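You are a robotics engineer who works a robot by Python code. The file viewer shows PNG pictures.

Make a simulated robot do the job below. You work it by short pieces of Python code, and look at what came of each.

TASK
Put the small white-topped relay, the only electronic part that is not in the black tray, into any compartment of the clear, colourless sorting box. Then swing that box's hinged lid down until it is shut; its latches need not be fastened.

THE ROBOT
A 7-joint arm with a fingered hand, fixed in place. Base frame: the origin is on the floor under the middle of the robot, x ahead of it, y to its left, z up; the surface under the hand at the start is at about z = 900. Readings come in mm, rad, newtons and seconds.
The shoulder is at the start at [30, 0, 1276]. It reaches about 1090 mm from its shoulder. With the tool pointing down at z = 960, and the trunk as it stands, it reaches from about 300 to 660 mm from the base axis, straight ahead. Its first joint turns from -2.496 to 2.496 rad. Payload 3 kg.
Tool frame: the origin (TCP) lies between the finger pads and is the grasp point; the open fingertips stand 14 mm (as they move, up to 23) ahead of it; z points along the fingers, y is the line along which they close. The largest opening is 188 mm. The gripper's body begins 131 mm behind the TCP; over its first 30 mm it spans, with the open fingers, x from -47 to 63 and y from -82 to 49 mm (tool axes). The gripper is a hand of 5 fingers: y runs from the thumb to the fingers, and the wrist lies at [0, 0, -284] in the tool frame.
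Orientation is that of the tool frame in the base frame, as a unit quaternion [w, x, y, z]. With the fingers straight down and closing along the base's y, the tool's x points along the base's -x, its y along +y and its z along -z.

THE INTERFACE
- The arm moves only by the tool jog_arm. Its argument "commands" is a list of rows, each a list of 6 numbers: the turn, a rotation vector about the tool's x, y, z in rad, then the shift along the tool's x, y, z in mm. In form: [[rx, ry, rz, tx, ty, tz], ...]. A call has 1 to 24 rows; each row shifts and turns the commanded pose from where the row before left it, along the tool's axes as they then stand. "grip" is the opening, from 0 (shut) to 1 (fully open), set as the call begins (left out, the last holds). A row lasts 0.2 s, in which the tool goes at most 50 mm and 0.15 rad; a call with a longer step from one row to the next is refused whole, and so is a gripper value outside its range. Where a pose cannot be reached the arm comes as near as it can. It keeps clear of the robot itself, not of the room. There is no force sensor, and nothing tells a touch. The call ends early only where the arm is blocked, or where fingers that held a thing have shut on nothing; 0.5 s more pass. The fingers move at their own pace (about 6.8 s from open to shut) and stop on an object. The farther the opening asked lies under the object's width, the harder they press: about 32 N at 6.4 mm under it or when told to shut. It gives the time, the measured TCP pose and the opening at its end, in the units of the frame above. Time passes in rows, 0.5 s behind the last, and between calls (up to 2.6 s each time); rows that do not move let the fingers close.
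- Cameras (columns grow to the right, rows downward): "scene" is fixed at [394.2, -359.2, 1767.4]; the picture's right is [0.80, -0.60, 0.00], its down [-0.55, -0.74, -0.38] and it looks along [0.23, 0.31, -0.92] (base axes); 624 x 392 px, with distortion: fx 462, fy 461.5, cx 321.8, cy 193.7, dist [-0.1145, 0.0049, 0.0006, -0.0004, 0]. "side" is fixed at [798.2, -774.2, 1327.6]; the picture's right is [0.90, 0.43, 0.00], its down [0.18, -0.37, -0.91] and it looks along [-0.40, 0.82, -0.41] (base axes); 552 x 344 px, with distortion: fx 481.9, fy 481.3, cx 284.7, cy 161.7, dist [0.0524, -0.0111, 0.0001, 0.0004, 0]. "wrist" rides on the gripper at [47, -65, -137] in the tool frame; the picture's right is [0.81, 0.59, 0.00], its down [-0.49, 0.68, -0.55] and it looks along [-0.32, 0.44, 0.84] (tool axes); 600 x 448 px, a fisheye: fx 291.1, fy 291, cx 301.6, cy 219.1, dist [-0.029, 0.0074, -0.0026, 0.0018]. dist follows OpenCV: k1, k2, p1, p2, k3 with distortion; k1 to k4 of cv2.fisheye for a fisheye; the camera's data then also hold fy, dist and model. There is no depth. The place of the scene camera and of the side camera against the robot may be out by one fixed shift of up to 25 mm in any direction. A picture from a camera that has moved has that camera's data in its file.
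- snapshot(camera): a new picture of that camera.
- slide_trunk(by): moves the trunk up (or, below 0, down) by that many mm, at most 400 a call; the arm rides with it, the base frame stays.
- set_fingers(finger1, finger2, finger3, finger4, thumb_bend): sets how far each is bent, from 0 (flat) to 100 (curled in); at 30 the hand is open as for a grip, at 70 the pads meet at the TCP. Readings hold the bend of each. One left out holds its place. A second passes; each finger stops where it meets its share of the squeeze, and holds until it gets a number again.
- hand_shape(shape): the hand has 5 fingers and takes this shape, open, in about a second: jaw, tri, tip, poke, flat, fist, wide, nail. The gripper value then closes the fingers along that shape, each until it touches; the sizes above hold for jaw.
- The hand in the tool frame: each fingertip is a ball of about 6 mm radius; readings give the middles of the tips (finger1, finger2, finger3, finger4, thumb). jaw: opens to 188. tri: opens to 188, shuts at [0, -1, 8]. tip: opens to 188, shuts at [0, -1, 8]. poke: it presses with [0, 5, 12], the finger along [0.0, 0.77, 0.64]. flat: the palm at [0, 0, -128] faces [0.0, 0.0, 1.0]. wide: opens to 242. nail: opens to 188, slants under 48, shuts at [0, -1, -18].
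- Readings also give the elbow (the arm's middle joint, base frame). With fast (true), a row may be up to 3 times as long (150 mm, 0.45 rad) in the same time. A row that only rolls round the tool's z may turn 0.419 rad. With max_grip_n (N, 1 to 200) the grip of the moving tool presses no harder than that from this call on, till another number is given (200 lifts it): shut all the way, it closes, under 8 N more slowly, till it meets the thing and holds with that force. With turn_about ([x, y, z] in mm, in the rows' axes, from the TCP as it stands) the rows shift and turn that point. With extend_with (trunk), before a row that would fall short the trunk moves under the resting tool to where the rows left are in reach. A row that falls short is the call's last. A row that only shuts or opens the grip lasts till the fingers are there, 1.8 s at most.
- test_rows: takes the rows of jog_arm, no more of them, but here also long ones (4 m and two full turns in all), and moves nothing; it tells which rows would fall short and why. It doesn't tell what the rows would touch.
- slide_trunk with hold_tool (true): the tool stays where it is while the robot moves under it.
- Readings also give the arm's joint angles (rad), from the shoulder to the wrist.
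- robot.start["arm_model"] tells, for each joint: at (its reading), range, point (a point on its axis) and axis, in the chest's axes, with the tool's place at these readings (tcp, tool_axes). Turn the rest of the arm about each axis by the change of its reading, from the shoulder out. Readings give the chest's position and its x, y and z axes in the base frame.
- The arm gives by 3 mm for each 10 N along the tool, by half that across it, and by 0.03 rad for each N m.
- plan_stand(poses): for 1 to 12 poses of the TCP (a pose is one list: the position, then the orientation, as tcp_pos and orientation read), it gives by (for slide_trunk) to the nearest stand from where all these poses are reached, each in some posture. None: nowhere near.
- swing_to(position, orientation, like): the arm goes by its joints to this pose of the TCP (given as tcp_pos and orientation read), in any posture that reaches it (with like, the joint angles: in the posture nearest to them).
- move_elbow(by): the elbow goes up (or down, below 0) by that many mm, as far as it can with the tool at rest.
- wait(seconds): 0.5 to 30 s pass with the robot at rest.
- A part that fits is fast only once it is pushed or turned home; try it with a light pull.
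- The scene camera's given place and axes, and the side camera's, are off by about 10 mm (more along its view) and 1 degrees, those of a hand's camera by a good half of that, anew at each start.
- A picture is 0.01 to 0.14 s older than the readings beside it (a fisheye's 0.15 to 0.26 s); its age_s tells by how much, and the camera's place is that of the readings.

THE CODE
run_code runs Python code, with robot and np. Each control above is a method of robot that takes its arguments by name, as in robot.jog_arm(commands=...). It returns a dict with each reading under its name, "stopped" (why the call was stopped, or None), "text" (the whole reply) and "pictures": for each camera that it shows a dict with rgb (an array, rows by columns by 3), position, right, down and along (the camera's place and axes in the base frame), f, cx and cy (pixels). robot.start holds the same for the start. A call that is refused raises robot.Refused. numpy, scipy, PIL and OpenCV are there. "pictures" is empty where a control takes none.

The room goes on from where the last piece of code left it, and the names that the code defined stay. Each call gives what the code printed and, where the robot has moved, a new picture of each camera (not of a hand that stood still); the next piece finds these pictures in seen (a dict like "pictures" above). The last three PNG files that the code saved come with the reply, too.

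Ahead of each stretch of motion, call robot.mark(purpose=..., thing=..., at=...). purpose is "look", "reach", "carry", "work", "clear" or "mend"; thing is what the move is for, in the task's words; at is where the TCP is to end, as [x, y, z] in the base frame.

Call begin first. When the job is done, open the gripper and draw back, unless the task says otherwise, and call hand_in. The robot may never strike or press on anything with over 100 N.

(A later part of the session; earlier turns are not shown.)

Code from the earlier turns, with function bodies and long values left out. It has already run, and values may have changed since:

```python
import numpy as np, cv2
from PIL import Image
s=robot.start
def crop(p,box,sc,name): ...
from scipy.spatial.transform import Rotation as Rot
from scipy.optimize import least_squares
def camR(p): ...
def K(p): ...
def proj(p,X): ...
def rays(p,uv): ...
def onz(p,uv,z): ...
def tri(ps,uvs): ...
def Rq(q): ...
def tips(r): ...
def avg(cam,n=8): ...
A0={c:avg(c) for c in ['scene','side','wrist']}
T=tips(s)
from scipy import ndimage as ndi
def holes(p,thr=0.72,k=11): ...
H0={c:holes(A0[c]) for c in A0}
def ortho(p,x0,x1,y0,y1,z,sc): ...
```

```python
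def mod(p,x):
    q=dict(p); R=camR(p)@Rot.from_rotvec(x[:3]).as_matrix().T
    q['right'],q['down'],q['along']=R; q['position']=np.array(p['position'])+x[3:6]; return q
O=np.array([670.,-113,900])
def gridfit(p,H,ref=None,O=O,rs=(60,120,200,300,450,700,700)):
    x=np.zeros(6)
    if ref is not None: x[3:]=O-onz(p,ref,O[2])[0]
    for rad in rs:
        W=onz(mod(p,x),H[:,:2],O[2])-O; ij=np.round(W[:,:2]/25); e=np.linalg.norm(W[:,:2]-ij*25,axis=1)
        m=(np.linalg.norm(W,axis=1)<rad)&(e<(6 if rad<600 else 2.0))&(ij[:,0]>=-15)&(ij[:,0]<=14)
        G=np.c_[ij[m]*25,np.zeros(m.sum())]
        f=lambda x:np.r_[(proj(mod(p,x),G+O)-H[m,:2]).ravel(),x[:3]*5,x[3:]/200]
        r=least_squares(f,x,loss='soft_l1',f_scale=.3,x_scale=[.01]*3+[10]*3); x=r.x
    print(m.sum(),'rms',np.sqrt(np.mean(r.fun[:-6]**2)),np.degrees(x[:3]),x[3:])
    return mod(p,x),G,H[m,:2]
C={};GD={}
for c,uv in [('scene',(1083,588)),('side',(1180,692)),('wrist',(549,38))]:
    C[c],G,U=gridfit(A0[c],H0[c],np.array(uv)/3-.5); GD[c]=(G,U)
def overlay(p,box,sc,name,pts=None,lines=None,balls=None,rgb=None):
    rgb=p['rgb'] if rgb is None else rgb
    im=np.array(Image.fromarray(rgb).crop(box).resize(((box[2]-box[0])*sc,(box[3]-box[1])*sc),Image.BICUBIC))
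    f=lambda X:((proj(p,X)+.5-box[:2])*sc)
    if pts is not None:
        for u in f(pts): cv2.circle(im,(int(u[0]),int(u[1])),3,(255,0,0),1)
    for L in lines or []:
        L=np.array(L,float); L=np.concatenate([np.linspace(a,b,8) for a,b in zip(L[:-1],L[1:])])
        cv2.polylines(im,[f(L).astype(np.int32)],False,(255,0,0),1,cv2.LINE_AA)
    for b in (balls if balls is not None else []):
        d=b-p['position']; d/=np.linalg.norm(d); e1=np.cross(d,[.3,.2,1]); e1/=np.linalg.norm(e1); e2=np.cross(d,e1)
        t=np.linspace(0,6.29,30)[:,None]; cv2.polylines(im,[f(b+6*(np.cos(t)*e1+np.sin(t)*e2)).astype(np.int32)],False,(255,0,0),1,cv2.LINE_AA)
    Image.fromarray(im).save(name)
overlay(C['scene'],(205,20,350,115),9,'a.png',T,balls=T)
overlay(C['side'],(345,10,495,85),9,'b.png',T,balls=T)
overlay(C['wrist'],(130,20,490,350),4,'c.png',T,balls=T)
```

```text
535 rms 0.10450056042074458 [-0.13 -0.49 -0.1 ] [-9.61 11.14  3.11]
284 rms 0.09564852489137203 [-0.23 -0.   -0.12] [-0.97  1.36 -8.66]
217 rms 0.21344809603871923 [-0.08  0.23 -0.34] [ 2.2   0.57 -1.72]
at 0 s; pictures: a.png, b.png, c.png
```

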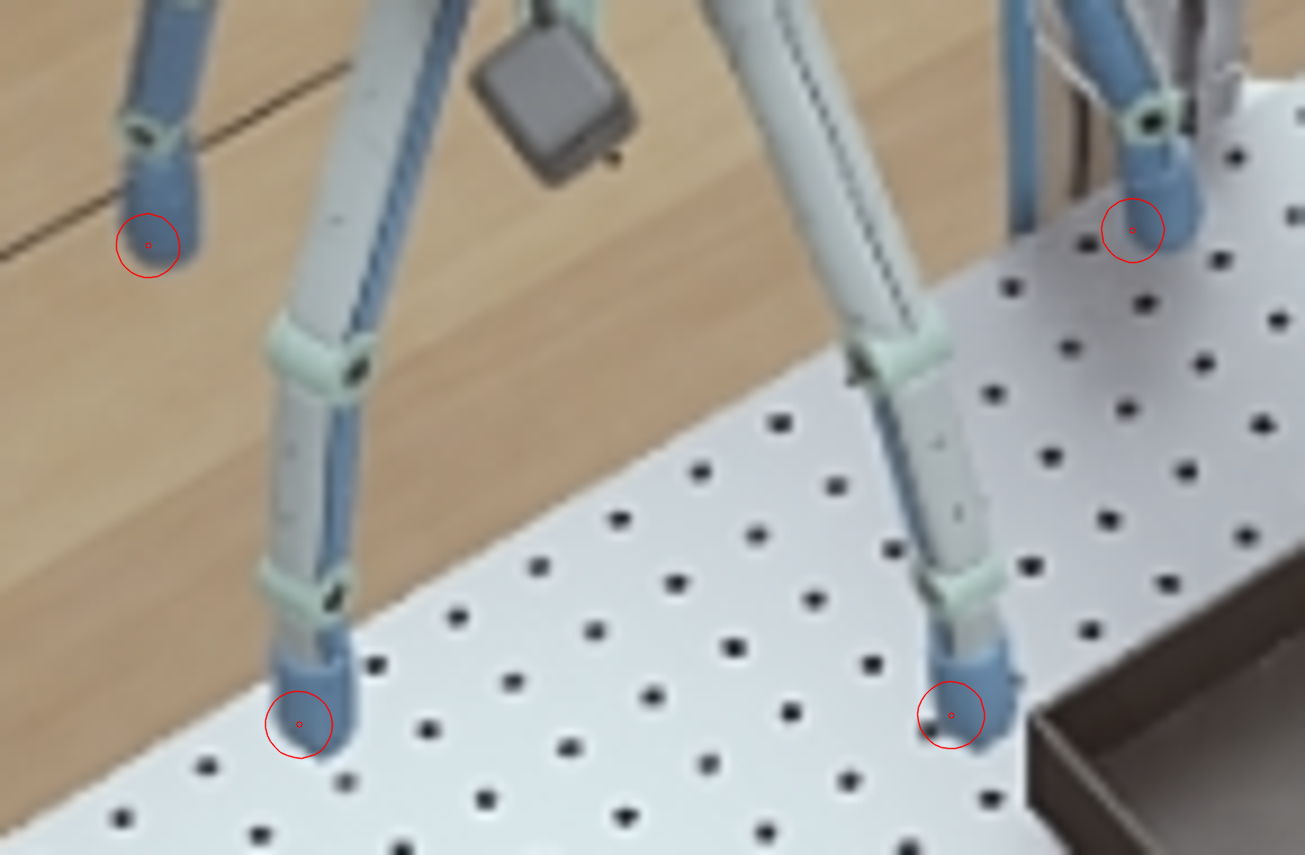

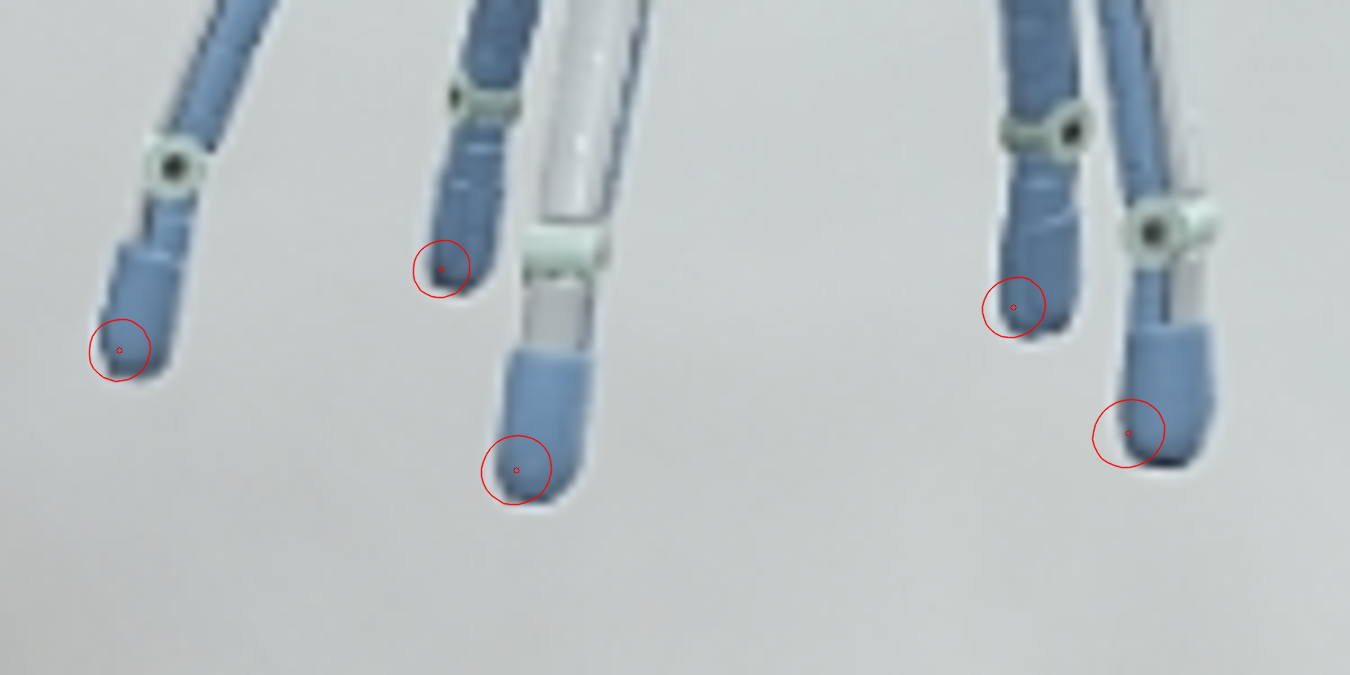

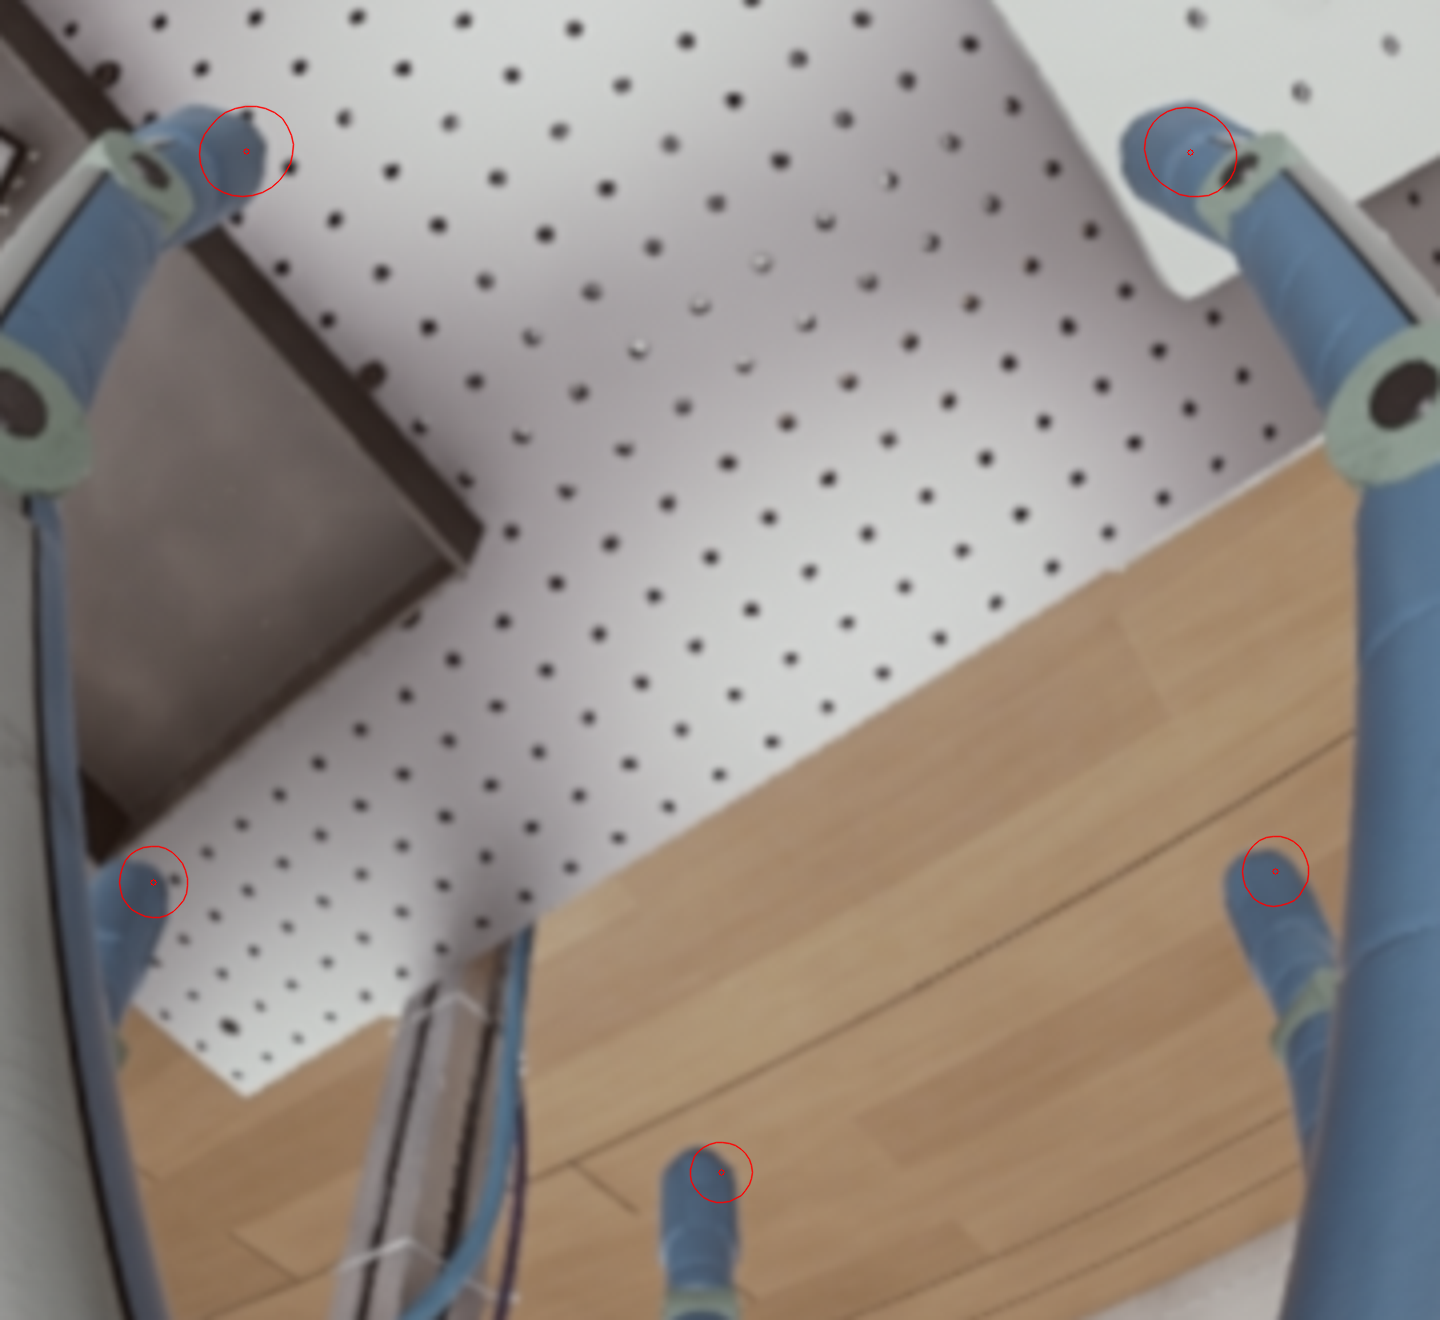

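```python
def px(uv,o,sc): return np.array(uv,float)/sc+np.array(o)-.5
obs={'scene':{0:(317,722),1:(163,237),3:(1163,221),4:(977,716)},
'side':{0:(134,349),1:(460,266),2:(1038,308),3:(1165,434),4:(537,469)},
'wrist':{0:(1166,156),1:(1260,884),2:(698,1178),3:(134,893),4:(219,154)}}
org={'scene':((205,20),9),'side':((345,10),9),'wrist':((130,20),4)}
for i in range(5):
    cs=[c for c in obs if i in obs[c]]
    X,e=tri([C[c] for c in cs],[px(obs[c][i],*org[c]) for c in cs]); print(i,X-T[i],np.array(e))
f=lambda d:np.concatenate([proj(C[c],T[i]+d)[0]-px(obs[c][i],*org[c]) for c in obs for i in obs[c]])
r=least_squares(f,np.zeros(3));print(r.x,r.fun)
O1=O-r.x; print(O1)
for c in C: C[c]=mod(C[c],np.r_[0,0,0,-r.x])
overlay(C['scene'],(355,248,490,360),10,'a.png')
overlay(C['side'],(205,220,380,344),8,'b.png')
overlay(C['side'],(340,190,380,225),24,'c.png')
```

```text
0 [ 3.25 -1.38  0.45] [0.52 0.35 0.32]
1 [ 3.6  -0.19  0.77] [0.45 0.43 0.09]
2 [ 4.66 -1.43  0.35] [0.2 0.2]
3 [ 5.91 -1.04  0.09] [0.56 0.64 0.7 ]
4 [ 3.46 -2.6   0.57] [0.56 0.84 0.77]
[ 3.57 -1.65  1.15] [ 0.29 -0.54  0.47  0.13 -1.11  0.26 -0.51 -0.89  0.06 -0.17 -0.4   0.02 -0.67 -0.39 -1.71 -0.34 -0.21 -0.16  0.13 -0.58 -0.47 -1.11  0.87  0.37 -0.29 -0.88
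 -0.87  2.04]
[ 666.43 -111.35  898.85]
at 0 s; pictures: a.png, b.png, c.png
```

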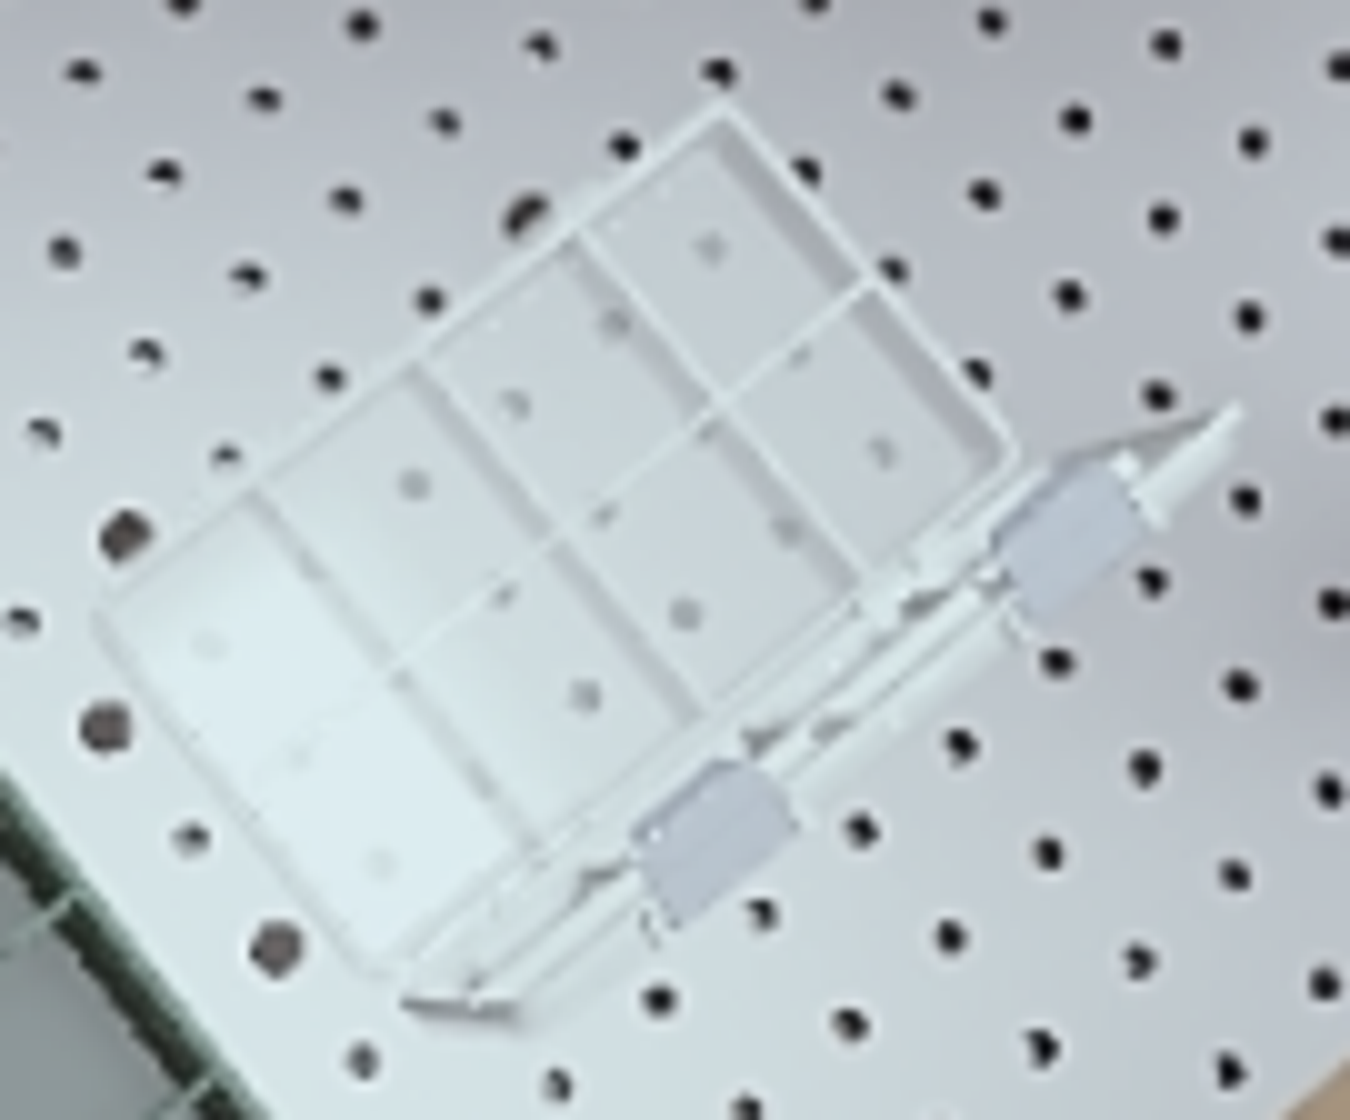

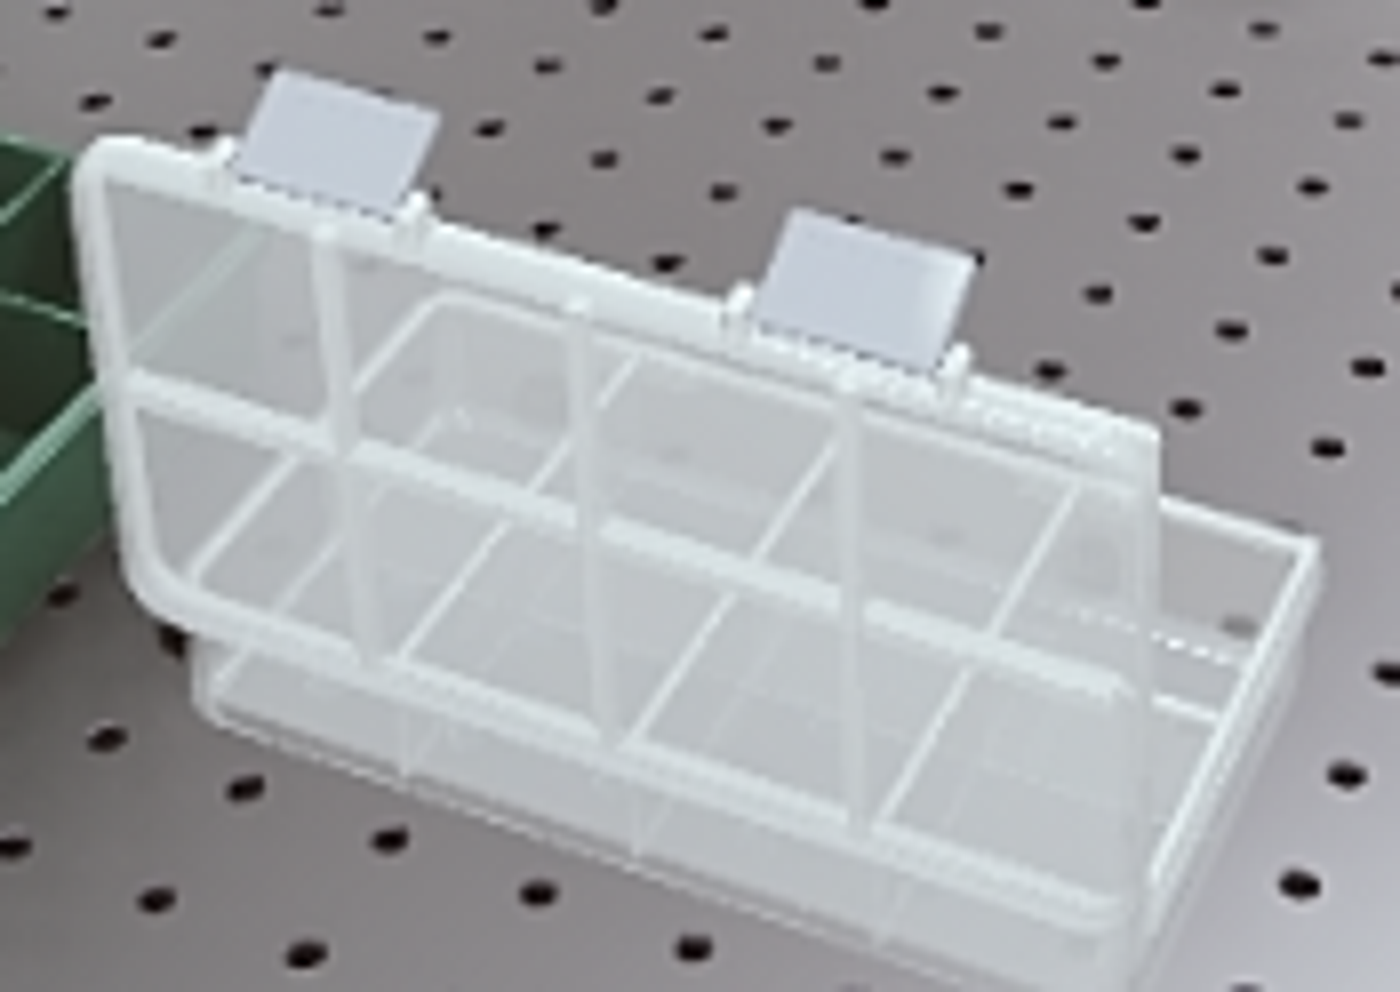

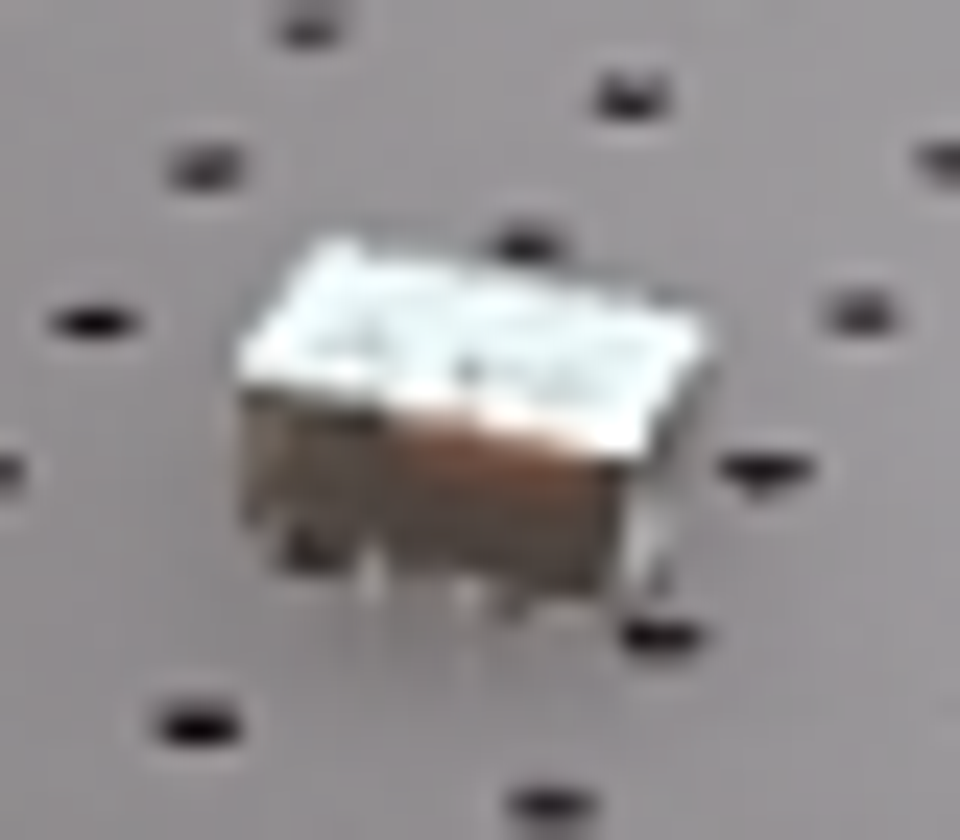

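```python
S,D=C['scene'],C['side']
def t2(n,a,b,oa,ob):
    X,e=tri([S,D],[px(a,*oa),px(b,*ob)]); print(n,X,np.array(e)); return X
oa=((295,175),14);ob=((340,190),24)
RC=np.array([t2('relay',a,b,oa,ob) for a,b in [((308,352),(320,240)),((470,245),(712,315)),((553,335),(635,455)),((392,448),(238,375))]])
print(RC.mean(0),np.diff(RC[[0,1,2,3,0]],axis=0))
oa=((355,248),10);ob=((205,220),8)
for n,a,b in [('++',(722,105),(1312,545)),('-+',(92,610),(440,290)),('d3',(580,228),(1080,485)),('d2',(420,360),(850,420)),('d1',(258,488),(640,355)),('cr',(872,283),(1220,718)),
 ('Lf0',(632,835),(280,68)),('Lf1',(735,755),(440,112)),('Lh0',(680,925),(232,175)),('Lh1',(798,830),(395,218)),
 ('Rf0',(990,545),(795,208)),('Rf1',(1085,460),(977,260)),('Rh0',(1045,625),(752,322)),('Rh1',(1150,535),(937,372)),
 ('lid+',(1240,405),(1158,432)),('lid-',(520,1025),(90,145)),('lidb-',(402,1003),(165,610))]: t2(n,a,b,oa,ob)
print(onz(S,px([(1018,455),(378,985),(722,408),(565,540),(405,670)],*oa),927))
print(onz(D,px([(205,715),(405,780),(635,865),(878,950)],*ob),899.5))
```

```text
relay [585.19 -69.37 914.22] [0.1 0.1]
relay [613.71 -70.21 915.4 ] [0.44 0.44]
relay [614.45 -88.36 914.07] [0.27 0.27]
relay [585.85 -88.14 913.18] [0.27 0.27]
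[599.8  -79.02 914.22] [[ 28.52  -0.85   1.18]
 [  0.74 -18.15  -1.33]
 [-28.6    0.22  -0.88]
 [ -0.66  18.78   1.04]]
++ [ 678.49 -292.9   924.33] [0.22 0.22]
-+ [ 524.56 -293.75  924.51] [0.87 0.87]
d3 [ 641.25 -294.43  924.07] [0.08 0.08]
d2 [ 601.55 -295.    923.74] [0.45 0.45]
d1 [ 562.91 -294.77  923.89] [0.98 0.98]
cr [ 677.85 -336.05  924.64] [0.15 0.15]
Lf0 [ 551.22 -380.68 1027.02] [1.19 1.19]
Lf1 [ 574.27 -380.36 1025.55] [0.6 0.6]
Lh0 [ 551.   -395.82 1018.22] [0.16 0.16]
Lh1 [ 576.05 -396.02 1018.62] [0.29 0.29]
Rf0 [ 628.42 -381.22 1026.67] [0.17 0.17]
Rf1 [ 652.19 -380.13 1024.63] [1.13 1.13]
Rh0 [ 629.32 -396.8  1019.15] [0.19 0.19]
Rh1 [ 653.92 -396.45 1018.84] [0.54 0.54]
lid+ [ 681.79 -390.58 1015.05] [0.02 0.02]
lid- [ 523.1  -391.4  1012.11] [1.25 1.25]
lidb- [ 524.86 -381.49  923.04] [0.46 0.46]
[[ 677.2  -376.75  927.  ]
 [ 522.44 -376.64  927.  ]
 [ 639.1  -336.36  927.  ]
 [ 600.05 -336.99  927.  ]
 [ 561.67 -337.12  927.  ]]
[[ 527.78 -375.9   899.5 ]
 [ 562.75 -374.99  899.5 ]
 [ 601.98 -375.76  899.5 ]
 [ 640.72 -375.59  899.5 ]]
at 0 s; pictures: none, as the robot has not moved
```

```python
Rd=np.diag([-1.,1,-1])
def qof(R):
    q=Rot.from_matrix(R).as_quat(); return [q[3],q[0],q[1],q[2]]
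def rows_from(p0,R0,poses):
    rows=[]
    for p,R in poses:
        rows.append(list(Rot.from_matrix(R0.T@R).as_rotvec())+list(R0.T@(np.array(p)-p0))); p0,R0=np.array(p,float),R
    return [[float(x) for x in r] for r in rows]
p0=np.array(s['tcp_pos']);R0=Rq(s['orientation'])
for cx in (543.5,582,621):
    W=[(600,-77.5,970),(600,-77.5,918),(600,-77.5,975),(cx,-314,975),(cx,-314,939),(cx,-314,1050),(601,-330,1050),(601,-330,1005),(601,-260,1000),(601,-215,940)]
    print(cx,robot.test_rows(commands=rows_from(p0,R0,[(w,Rd) for w in W]))['text'])
    print(robot.plan_stand(poses=[list(w)+[0,0,1,0] for w in W])['text'])
```

```text
543.5 would fall short: row 7, 8 (row 7: the arm can't take that pose from this posture; short by 8.0 mm and 0.0 rad; another posture of the arm reaches the last pose; with extend_with the robot looks for a place from which the rows are in reach)
fingertips at the last pose, as now bent (base frame): [[506.0, -246.0, 933.0], [542.0, -134.0, 933.0], [660.0, -135.0, 932.0], [696.0, -247.0, 932.0], [601.0, -316.0, 932.0]]
by: None
582 would fall short: row 7, 8 (row 7: the arm can't take that pose from this posture; short by 8.0 mm and 0.0 rad; another posture of the arm reaches the last pose; with extend_with the robot looks for a place from which the rows are in reach)
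fingertips at the last pose, as now bent (base frame): [[506.0, -246.0, 933.0], [542.0, -134.0, 933.0], [660.0, -135.0, 932.0], [696.0, -247.0, 932.0], [601.0, -316.0, 932.0]]
by: None
621 would fall short: row 4, 5, 6, 7, 8 (row 4: joint 2 at its end (1 is at the shoulder); short by 43.0 mm and 0.0 rad; another posture of the arm reaches the last pose; with extend_with the robot looks for a place from which the rows are in reach)
fingertips at the last pose, as now bent (base frame): [[506.0, -246.0, 933.0], [542.0, -134.0, 933.0], [660.0, -135.0, 932.0], [696.0, -247.0, 932.0], [601.0, -316.0, 932.0]]
by: None
at 0 s; pictures: scene, wrist, side
```

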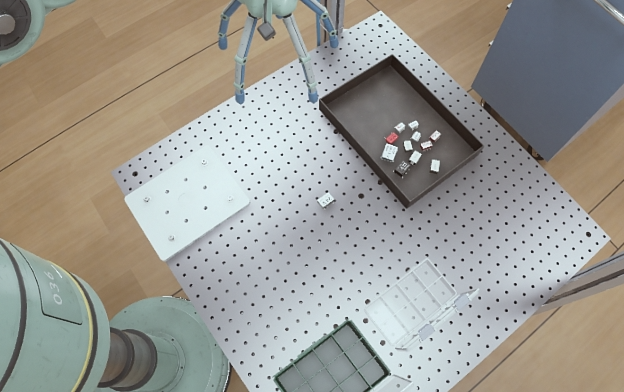

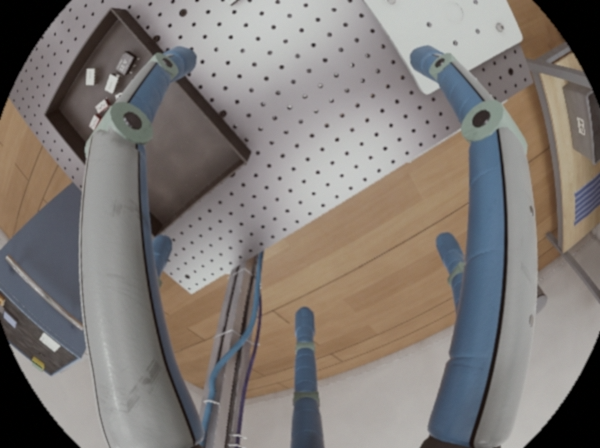

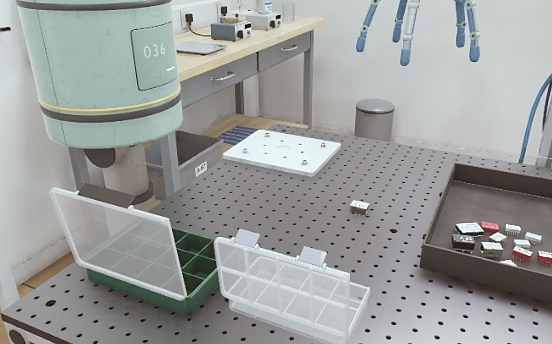

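```python
from scipy.spatial.transform import Slerp
from scipy.interpolate import CubicSpline
cmd=[np.array(s['tcp_pos']),Rq(s['orientation'])]
def ease(n):
    t=np.arange(1,n+1)/n; return t*t*(3-2*t)
def bez(Pts,t):
    Q=[np.array(p,float) for p in Pts]
    while len(Q)>1: Q=[(1-t)*a+t*b for a,b in zip(Q[:-1],Q[1:])]
    return Q[0]
def path(pts,R,n):
    sl=Slerp([0,1],Rot.from_matrix([cmd[1],R]))
    return [(bez([cmd[0]]+list(pts),t),sl(t).as_matrix()) for t in ease(n)]
def go(poses,**kw):
    global last
    last=robot.jog_arm(commands=rows_from(cmd[0],cmd[1],poses),**kw)
    cmd[0],cmd[1]=np.array(poses[-1][0],float),poses[-1][1]
    print(last['text']); print('cmd',cmd[0],'err',np.array(last['tcp_pos'])-cmd[0]); print(tips(last)); return last
print('tray',tri([S,D],[px((1226,608),(0,0),3),px((1268,733),(0,0),3)]))
robot.mark(purpose='reach',thing='small white-topped relay',at=[600,-77.4,918])
r=robot.hand_shape(shape='tri'); print(r['text']); r_open=r
r1=go(path([(605,-60,1080),(599.8,-77.4,1010),(599.8,-77.4,960)],Rd,22),grip=42/188)
```

```text
tray (array([ 720.91, -187.41,  936.48]), [np.float64(1.2104638275688362), np.float64(1.2104638275690551)])
time: 0.9
tcp_pos: [632.0, 104.1, 1148.9]
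orientation: [0.001, 0.001, 1.0, 0.0]
finger_gap: 187.9
shape: tri
bend: [0.0, 30.0, 30.0, 0.0, 30.0]
fingertips: [[137.3, -44.6, -17.4], [59.0, 80.8, 8.1], [-58.9, 82.3, 7.9], [-137.0, -45.7, -17.3], [-0.1, -100.2, 8.4]]
joint angles: [0.058, 0.414, -0.157, 0.106, 0.101, 0.487, -1.34]
elbow: [442.3, 57.5, 1532.4]
trunk travel left (down, up): [-384.0, 106.0]
chest position: [-0.0, 0.9, 1361.2]
chest axes: [[1.0, 0.0, 0.0], [0.0, 1.0, 0.0], [0.0, 0.0, 1.0]]
time: 5.7
tcp_pos: [600.6, -77.1, 960.8]
orientation: [0.001, 0.001, 1.0, 0.0]
finger_gap: 42.6
shape: tri
bend: [0.0, 61.0, 61.0, 0.0, 61.0]
fingertips: [[138.1, -45.3, -19.5], [16.1, 21.3, 6.8], [-15.9, 23.1, 7.3], [-138.6, -45.1, -19.1], [-0.5, -27.0, 6.4]]
joint angles: [0.244, 0.483, -0.08, 0.195, 0.024, 0.304, -1.669]
elbow: [455.0, -66.9, 1423.5]
joints allow a turn about the tool's z of: [4.887, -1.571]
trunk travel left (down, up): [-384.0, 106.0]
chest position: [0.2, 1.0, 1361.2]
chest axes: [[1.0, 0.0, -0.0001], [0.0, 1.0, 0.0], [0.0001, 0.0, 1.0]]
cmd [599.8 -77.4 960. ] err [0.8 0.3 0.8]
[[ 462.37 -122.12  980.02]
 [ 584.56  -55.77  953.97]
 [ 616.56  -54.03  953.53]
 [ 739.07 -122.48  980.18]
 [ 601.06 -104.1   954.4 ]]
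at 6 s; pictures: scene, wrist, side
```

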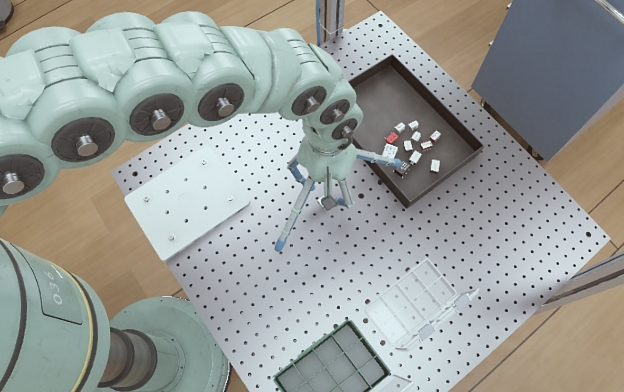

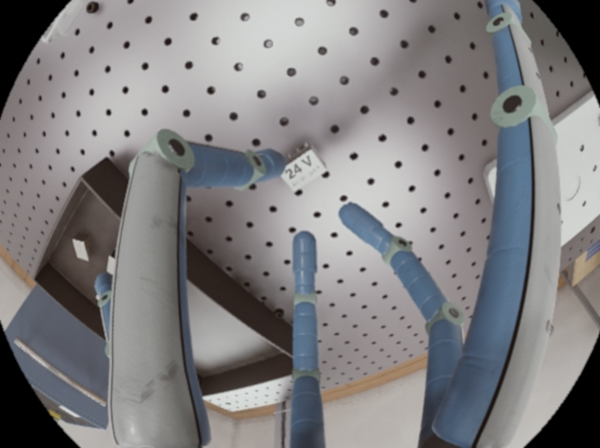

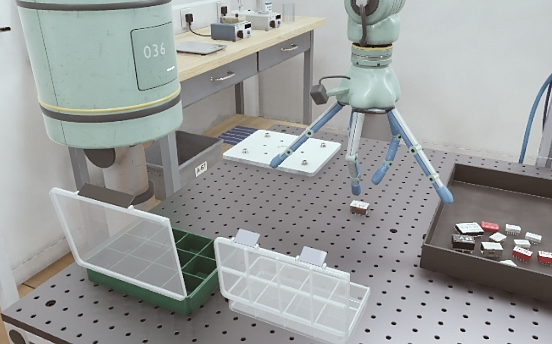

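```python
def cams():
    A={c:avg(c,4) for c in ['scene','side','wrist']}
    for c in ['scene','side']:
        q=dict(C[c]); q['rgb']=A[c]['rgb']; A[c]=q
    return A
A1=cams(); T1=tips(r1)
# wrist camera in the tool frame from the start fit
Rs=Rq(s['orientation']); wp=Rs.T@(C['wrist']['position']-np.array(s['tcp_pos'])); wR=camR(C['wrist'])@Rs; print(wp,wR)
def wcam(p,r):
    q=dict(p); R=Rq(r['orientation']); q['position']=np.array(r['tcp_pos'])+R@wp; q['right'],q['down'],q['along']=wR@R.T; return q
w=wcam(A1['wrist'],r1)
w1,G,U=gridfit(w,holes(w,k=17),O=O1,rs=(120,200,300,700))
box=[RC[[0,1,2,3,0]]]
overlay(w1,(230,110,410,280),7,'a.png',T1,lines=box,balls=T1)
overlay(A1['side'],(260,75,500,275),6,'b.png',T1,lines=box,balls=T1)
overlay(A1['scene'],(265,130,430,260),8,'c.png',T1,lines=box,balls=T1)
```

```text
scene 1.1025947632984487
side 1.124599505292061
wrist 2.043760275976911
[  45.29  -64.37 -134.82] [[ 0.8   0.59 -0.01]
 [-0.5   0.67 -0.54]
 [-0.32  0.44  0.84]]
185 rms 0.19841463028051173 [0.02 0.   0.1 ] [-0.83 -1.15  0.17]
at 6 s; pictures: a.png, b.png, c.png
```

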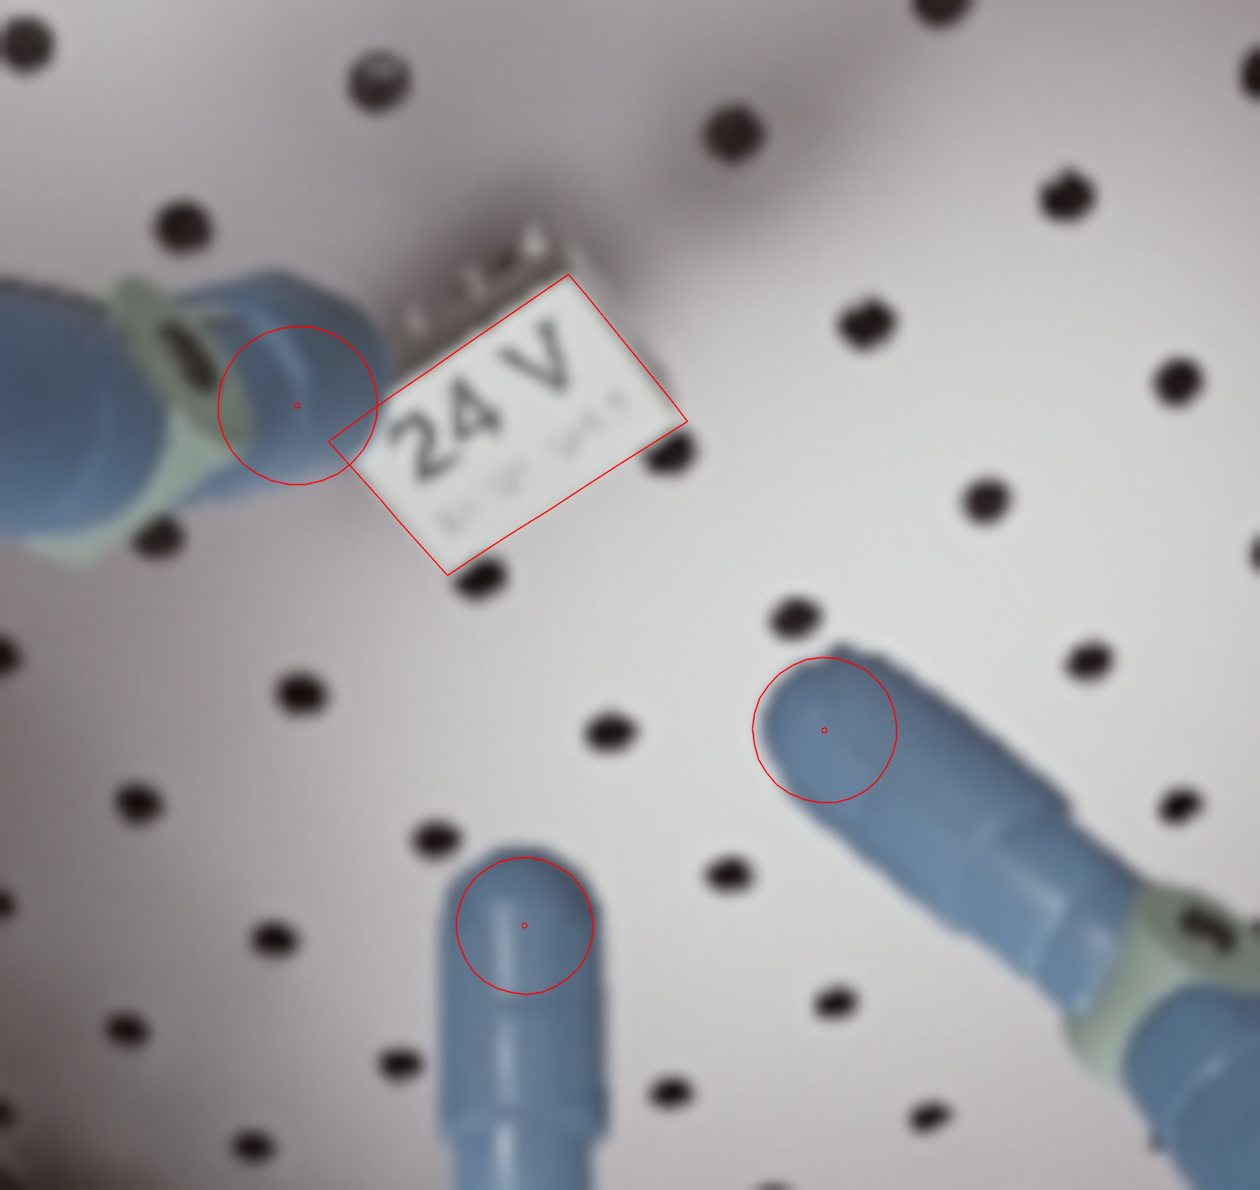

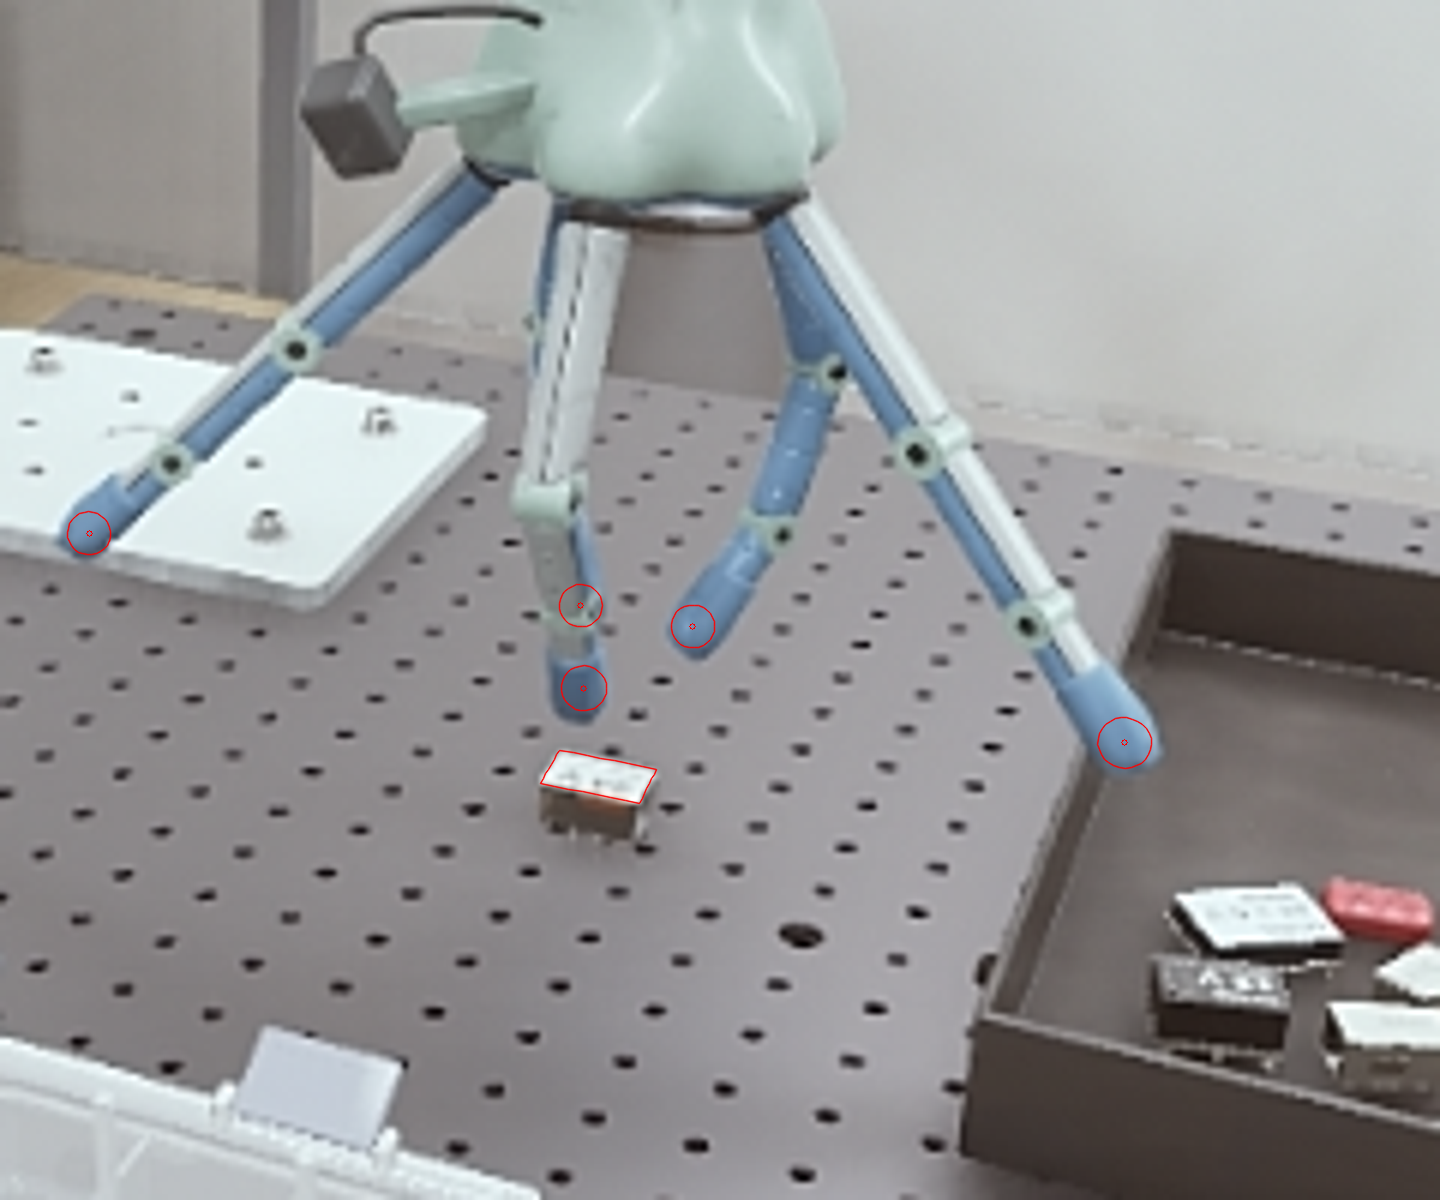

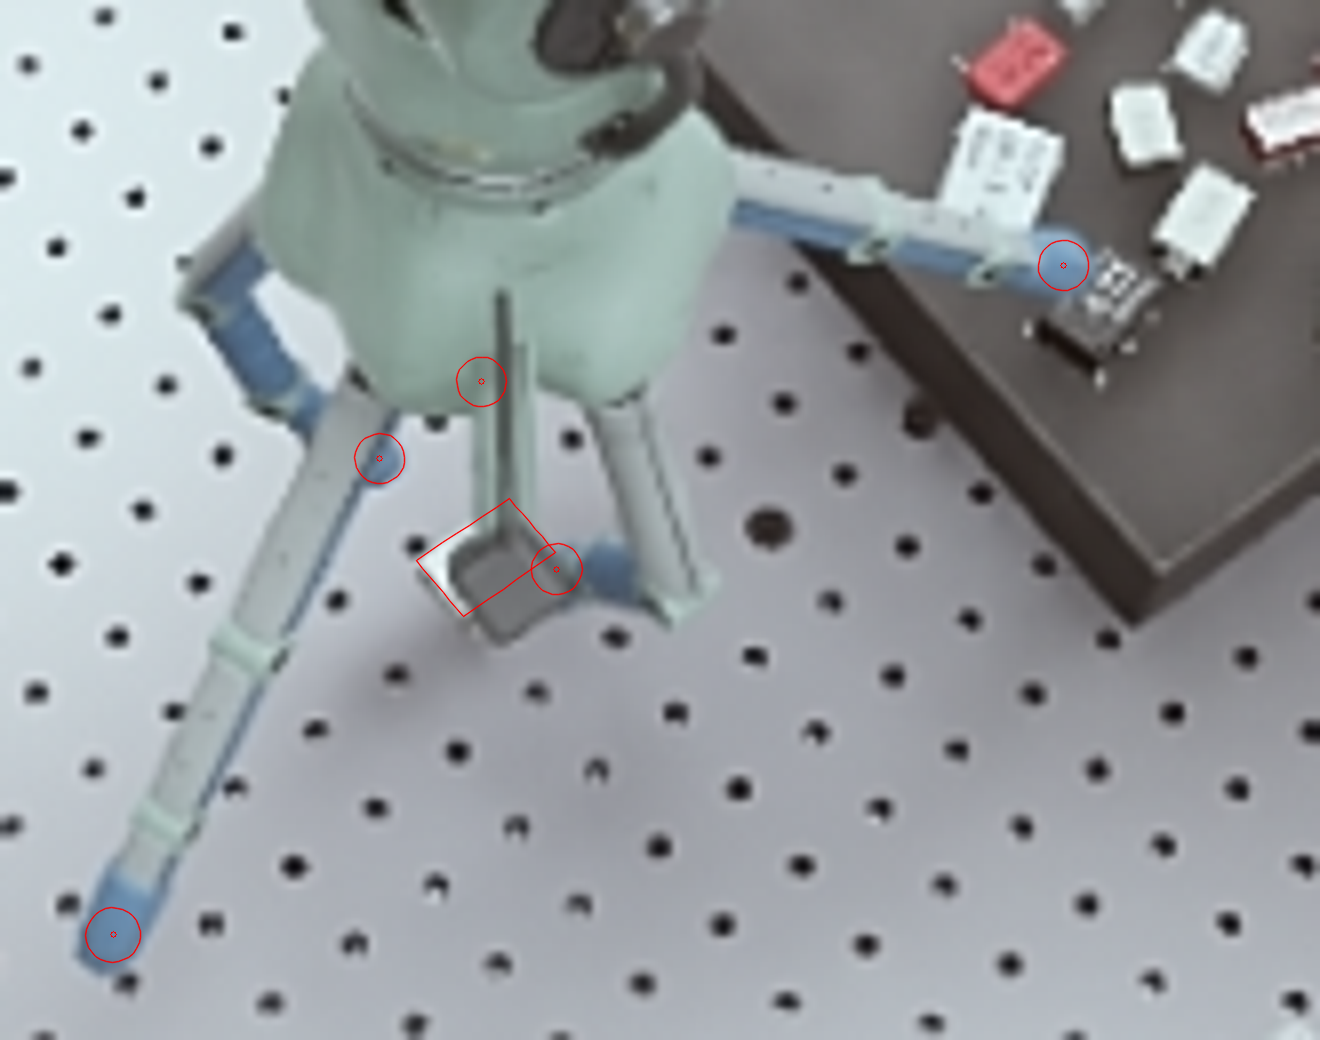

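```python
tcp=np.array(r1['tcp_pos']);R1=Rq(r1['orientation'])
def inplane(p,uv,ang,off):
    # finger plane at angle ang (base frame) through the tool axis, shifted by off toward the camera
    e=np.array([np.cos(ang),np.sin(ang),0]); n=np.array([-e[1],e[0],0]); sg=np.sign((p['position']-tcp)@n)
    d=rays(p,uv)[0]; t=((tcp+sg*off*n-p['position'])@n)/(d@n); X=p['position']+t*d-tcp
    return np.array([X@e,X[2]])
a1=np.radians(198);a4=np.radians(-18);at=np.radians(-90);a3=np.radians(54);a2=np.radians(126)
ob=((260,75),6)
print('f1',[inplane(D,px(u,*ob),a1,o) for u,o in [((480,170),0),((297,349),8),((172,464),7),((70,552),0)]])
print('f4',[inplane(D,px(u,*ob),a4,o) for u,o in [((785,210),0),((917,455),8),((1027,625),7),((1145,772),0)]])
print('f3',[inplane(D,px(u,*ob),a3,o) for u,o in [((835,372),8),((782,535),7),((685,655),0)]])
print('th',[inplane(w,u,at,o) for u,o in [((175,149),8),((257,162),7)]])
print('f2',[inplane(w,u,a2,o) for u,o in [((453,313),8),((401,244),7)]])
print('tray top',onz(D,px([(978,1015),(1170,533)],*ob),937),'bottom',onz(D,px([(965,1150)],*ob),899))
print('tray',tri([S,D],[px((960,297),(0,0),3),px((1170,533),*ob)]))
print('black',tri([S,D],[px((1105,290),(265,130),8),px((1220,978),*ob)]),tri([S,D],[px((1000,170),(265,130),8),px((1255,912),*ob)]))
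print('relay wrist',onz(w1,px([(568,280),(684,421),(449,572)],(230,110),7),914.2))
print('relay wrist/robot',onz(w,px([(568,280),(684,421),(449,572)],(230,110),7),914.2))
```

```text
f1 [array([ 42.46, 128.53]), array([87.97, 80.02]), array([121.31,  44.59]), array([150.84,  13.12])]
f4 [array([ 40.6 , 128.73]), array([87.68, 79.42]), array([120.67,  44.57]), array([151.51,  13.54])]
f3 [array([62.31, 65.65]), array([50.26, 19.12]), array([ 25.55, -15.32])]
th [array([66.02, 69.7 ]), array([40.9 , 28.29])]
f2 [array([62.6 , 68.11]), array([49.41, 23.37])]
tray top [[ 722.26 -186.4   937.  ]
 [ 723.43  105.15  937.  ]] bottom [[ 723.29 -185.42  899.  ]]
tray (array([724.08, 106.81, 936.85]), [np.float64(0.9225874261822534), np.float64(0.9225874261825504)])
black (array([ 769.34, -117.55,  920.02]), [np.float64(1.0270588321196237), np.float64(1.0270588321195357)]) (array([772.9 , -72.88, 914.36]), [np.float64(0.8555238130920302), np.float64(0.8555238130918332)])
relay wrist [[586.07 -87.99 914.2 ]
 [585.46 -69.6  914.2 ]
 [613.72 -69.93 914.2 ]]
relay wrist/robot [[586.97 -87.02 914.2 ]
 [586.39 -68.65 914.2 ]
 [614.62 -69.03 914.2 ]]
at 6 s; pictures: none, as the robot has not moved
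```

```python
robot.mark(purpose='reach',thing='small white-topped relay',at=[600.5,-76.4,917.6])
r=go(path([(599.9,-76.6,917.0)],Rd,7),grip=33/188)
r2=go([(cmd[0],cmd[1])]*3,grip=0,max_grip_n=8)
```

```text
time: 7.3
tcp_pos: [599.5, -78.7, 917.1]
orientation: [0.0, 0.0, 1.0, 0.0]
finger_gap: 32.9
shape: tri
bend: [0.0, 63.0, 63.0, 0.0, 63.0]
fingertips: [[138.3, -44.8, -19.3], [12.9, 18.2, 7.9], [-13.1, 18.1, 6.8], [-138.1, -44.7, -19.3], [-0.1, -23.0, 8.2]]
joint angles: [0.246, 0.524, -0.08, 0.171, 0.0, 0.295, -1.658]
elbow: [457.9, -65.3, 1382.8]
joints allow a turn about the tool's z of: [4.887, -1.571]
trunk travel left (down, up): [-384.0, 106.0]
chest position: [-0.0, 0.9, 1361.2]
chest axes: [[1.0, 0.0, 0.0], [0.0, 1.0, 0.0], [0.0, 0.0, 1.0]]
cmd [599.9 -76.6 917. ] err [-0.4 -2.1  0.1]
[[ 461.2 -123.5  936.4]
 [ 586.6  -60.5  909.2]
 [ 612.6  -60.6  910.3]
 [ 737.6 -123.4  936.4]
 [ 599.6 -101.7  908.9]]
time: 9.2
tcp_pos: [600.4, -78.7, 918.7]
orientation: [0.004, 0.0, 1.0, -0.001]
finger_gap: 18.2
shape: tri
bend: [19.0, 67.0, 67.0, 3.0, 66.0]
fingertips: [[110.0, -35.4, 1.5], [9.2, 11.8, 7.7], [-8.0, 11.9, 7.0], [-133.5, -43.7, -14.5], [-0.1, -15.6, 7.9]]
joint angles: [0.246, 0.522, -0.08, 0.173, 0.0, 0.291, -1.658]
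elbow: [459.3, -68.6, 1386.0]
joints allow a turn about the tool's z of: [4.887, -1.571]
trunk travel left (down, up): [-384.0, 106.0]
chest position: [0.2, 0.8, 1361.2]
chest axes: [[1.0, 0.0, -0.0001], [0.0, 1.0, 0.0], [0.0001, 0.0, 1.0]]
cmd [599.9 -76.6 917. ] err [ 0.5 -2.1  1.7]
[[ 490.42 -114.1   916.39]
 [ 591.26  -66.92  910.9 ]
 [ 608.46  -66.81  911.74]
 [ 733.78 -122.37  934.35]
 [ 600.56  -94.32  910.83]]
at 9 s; pictures: scene, wrist, side
```

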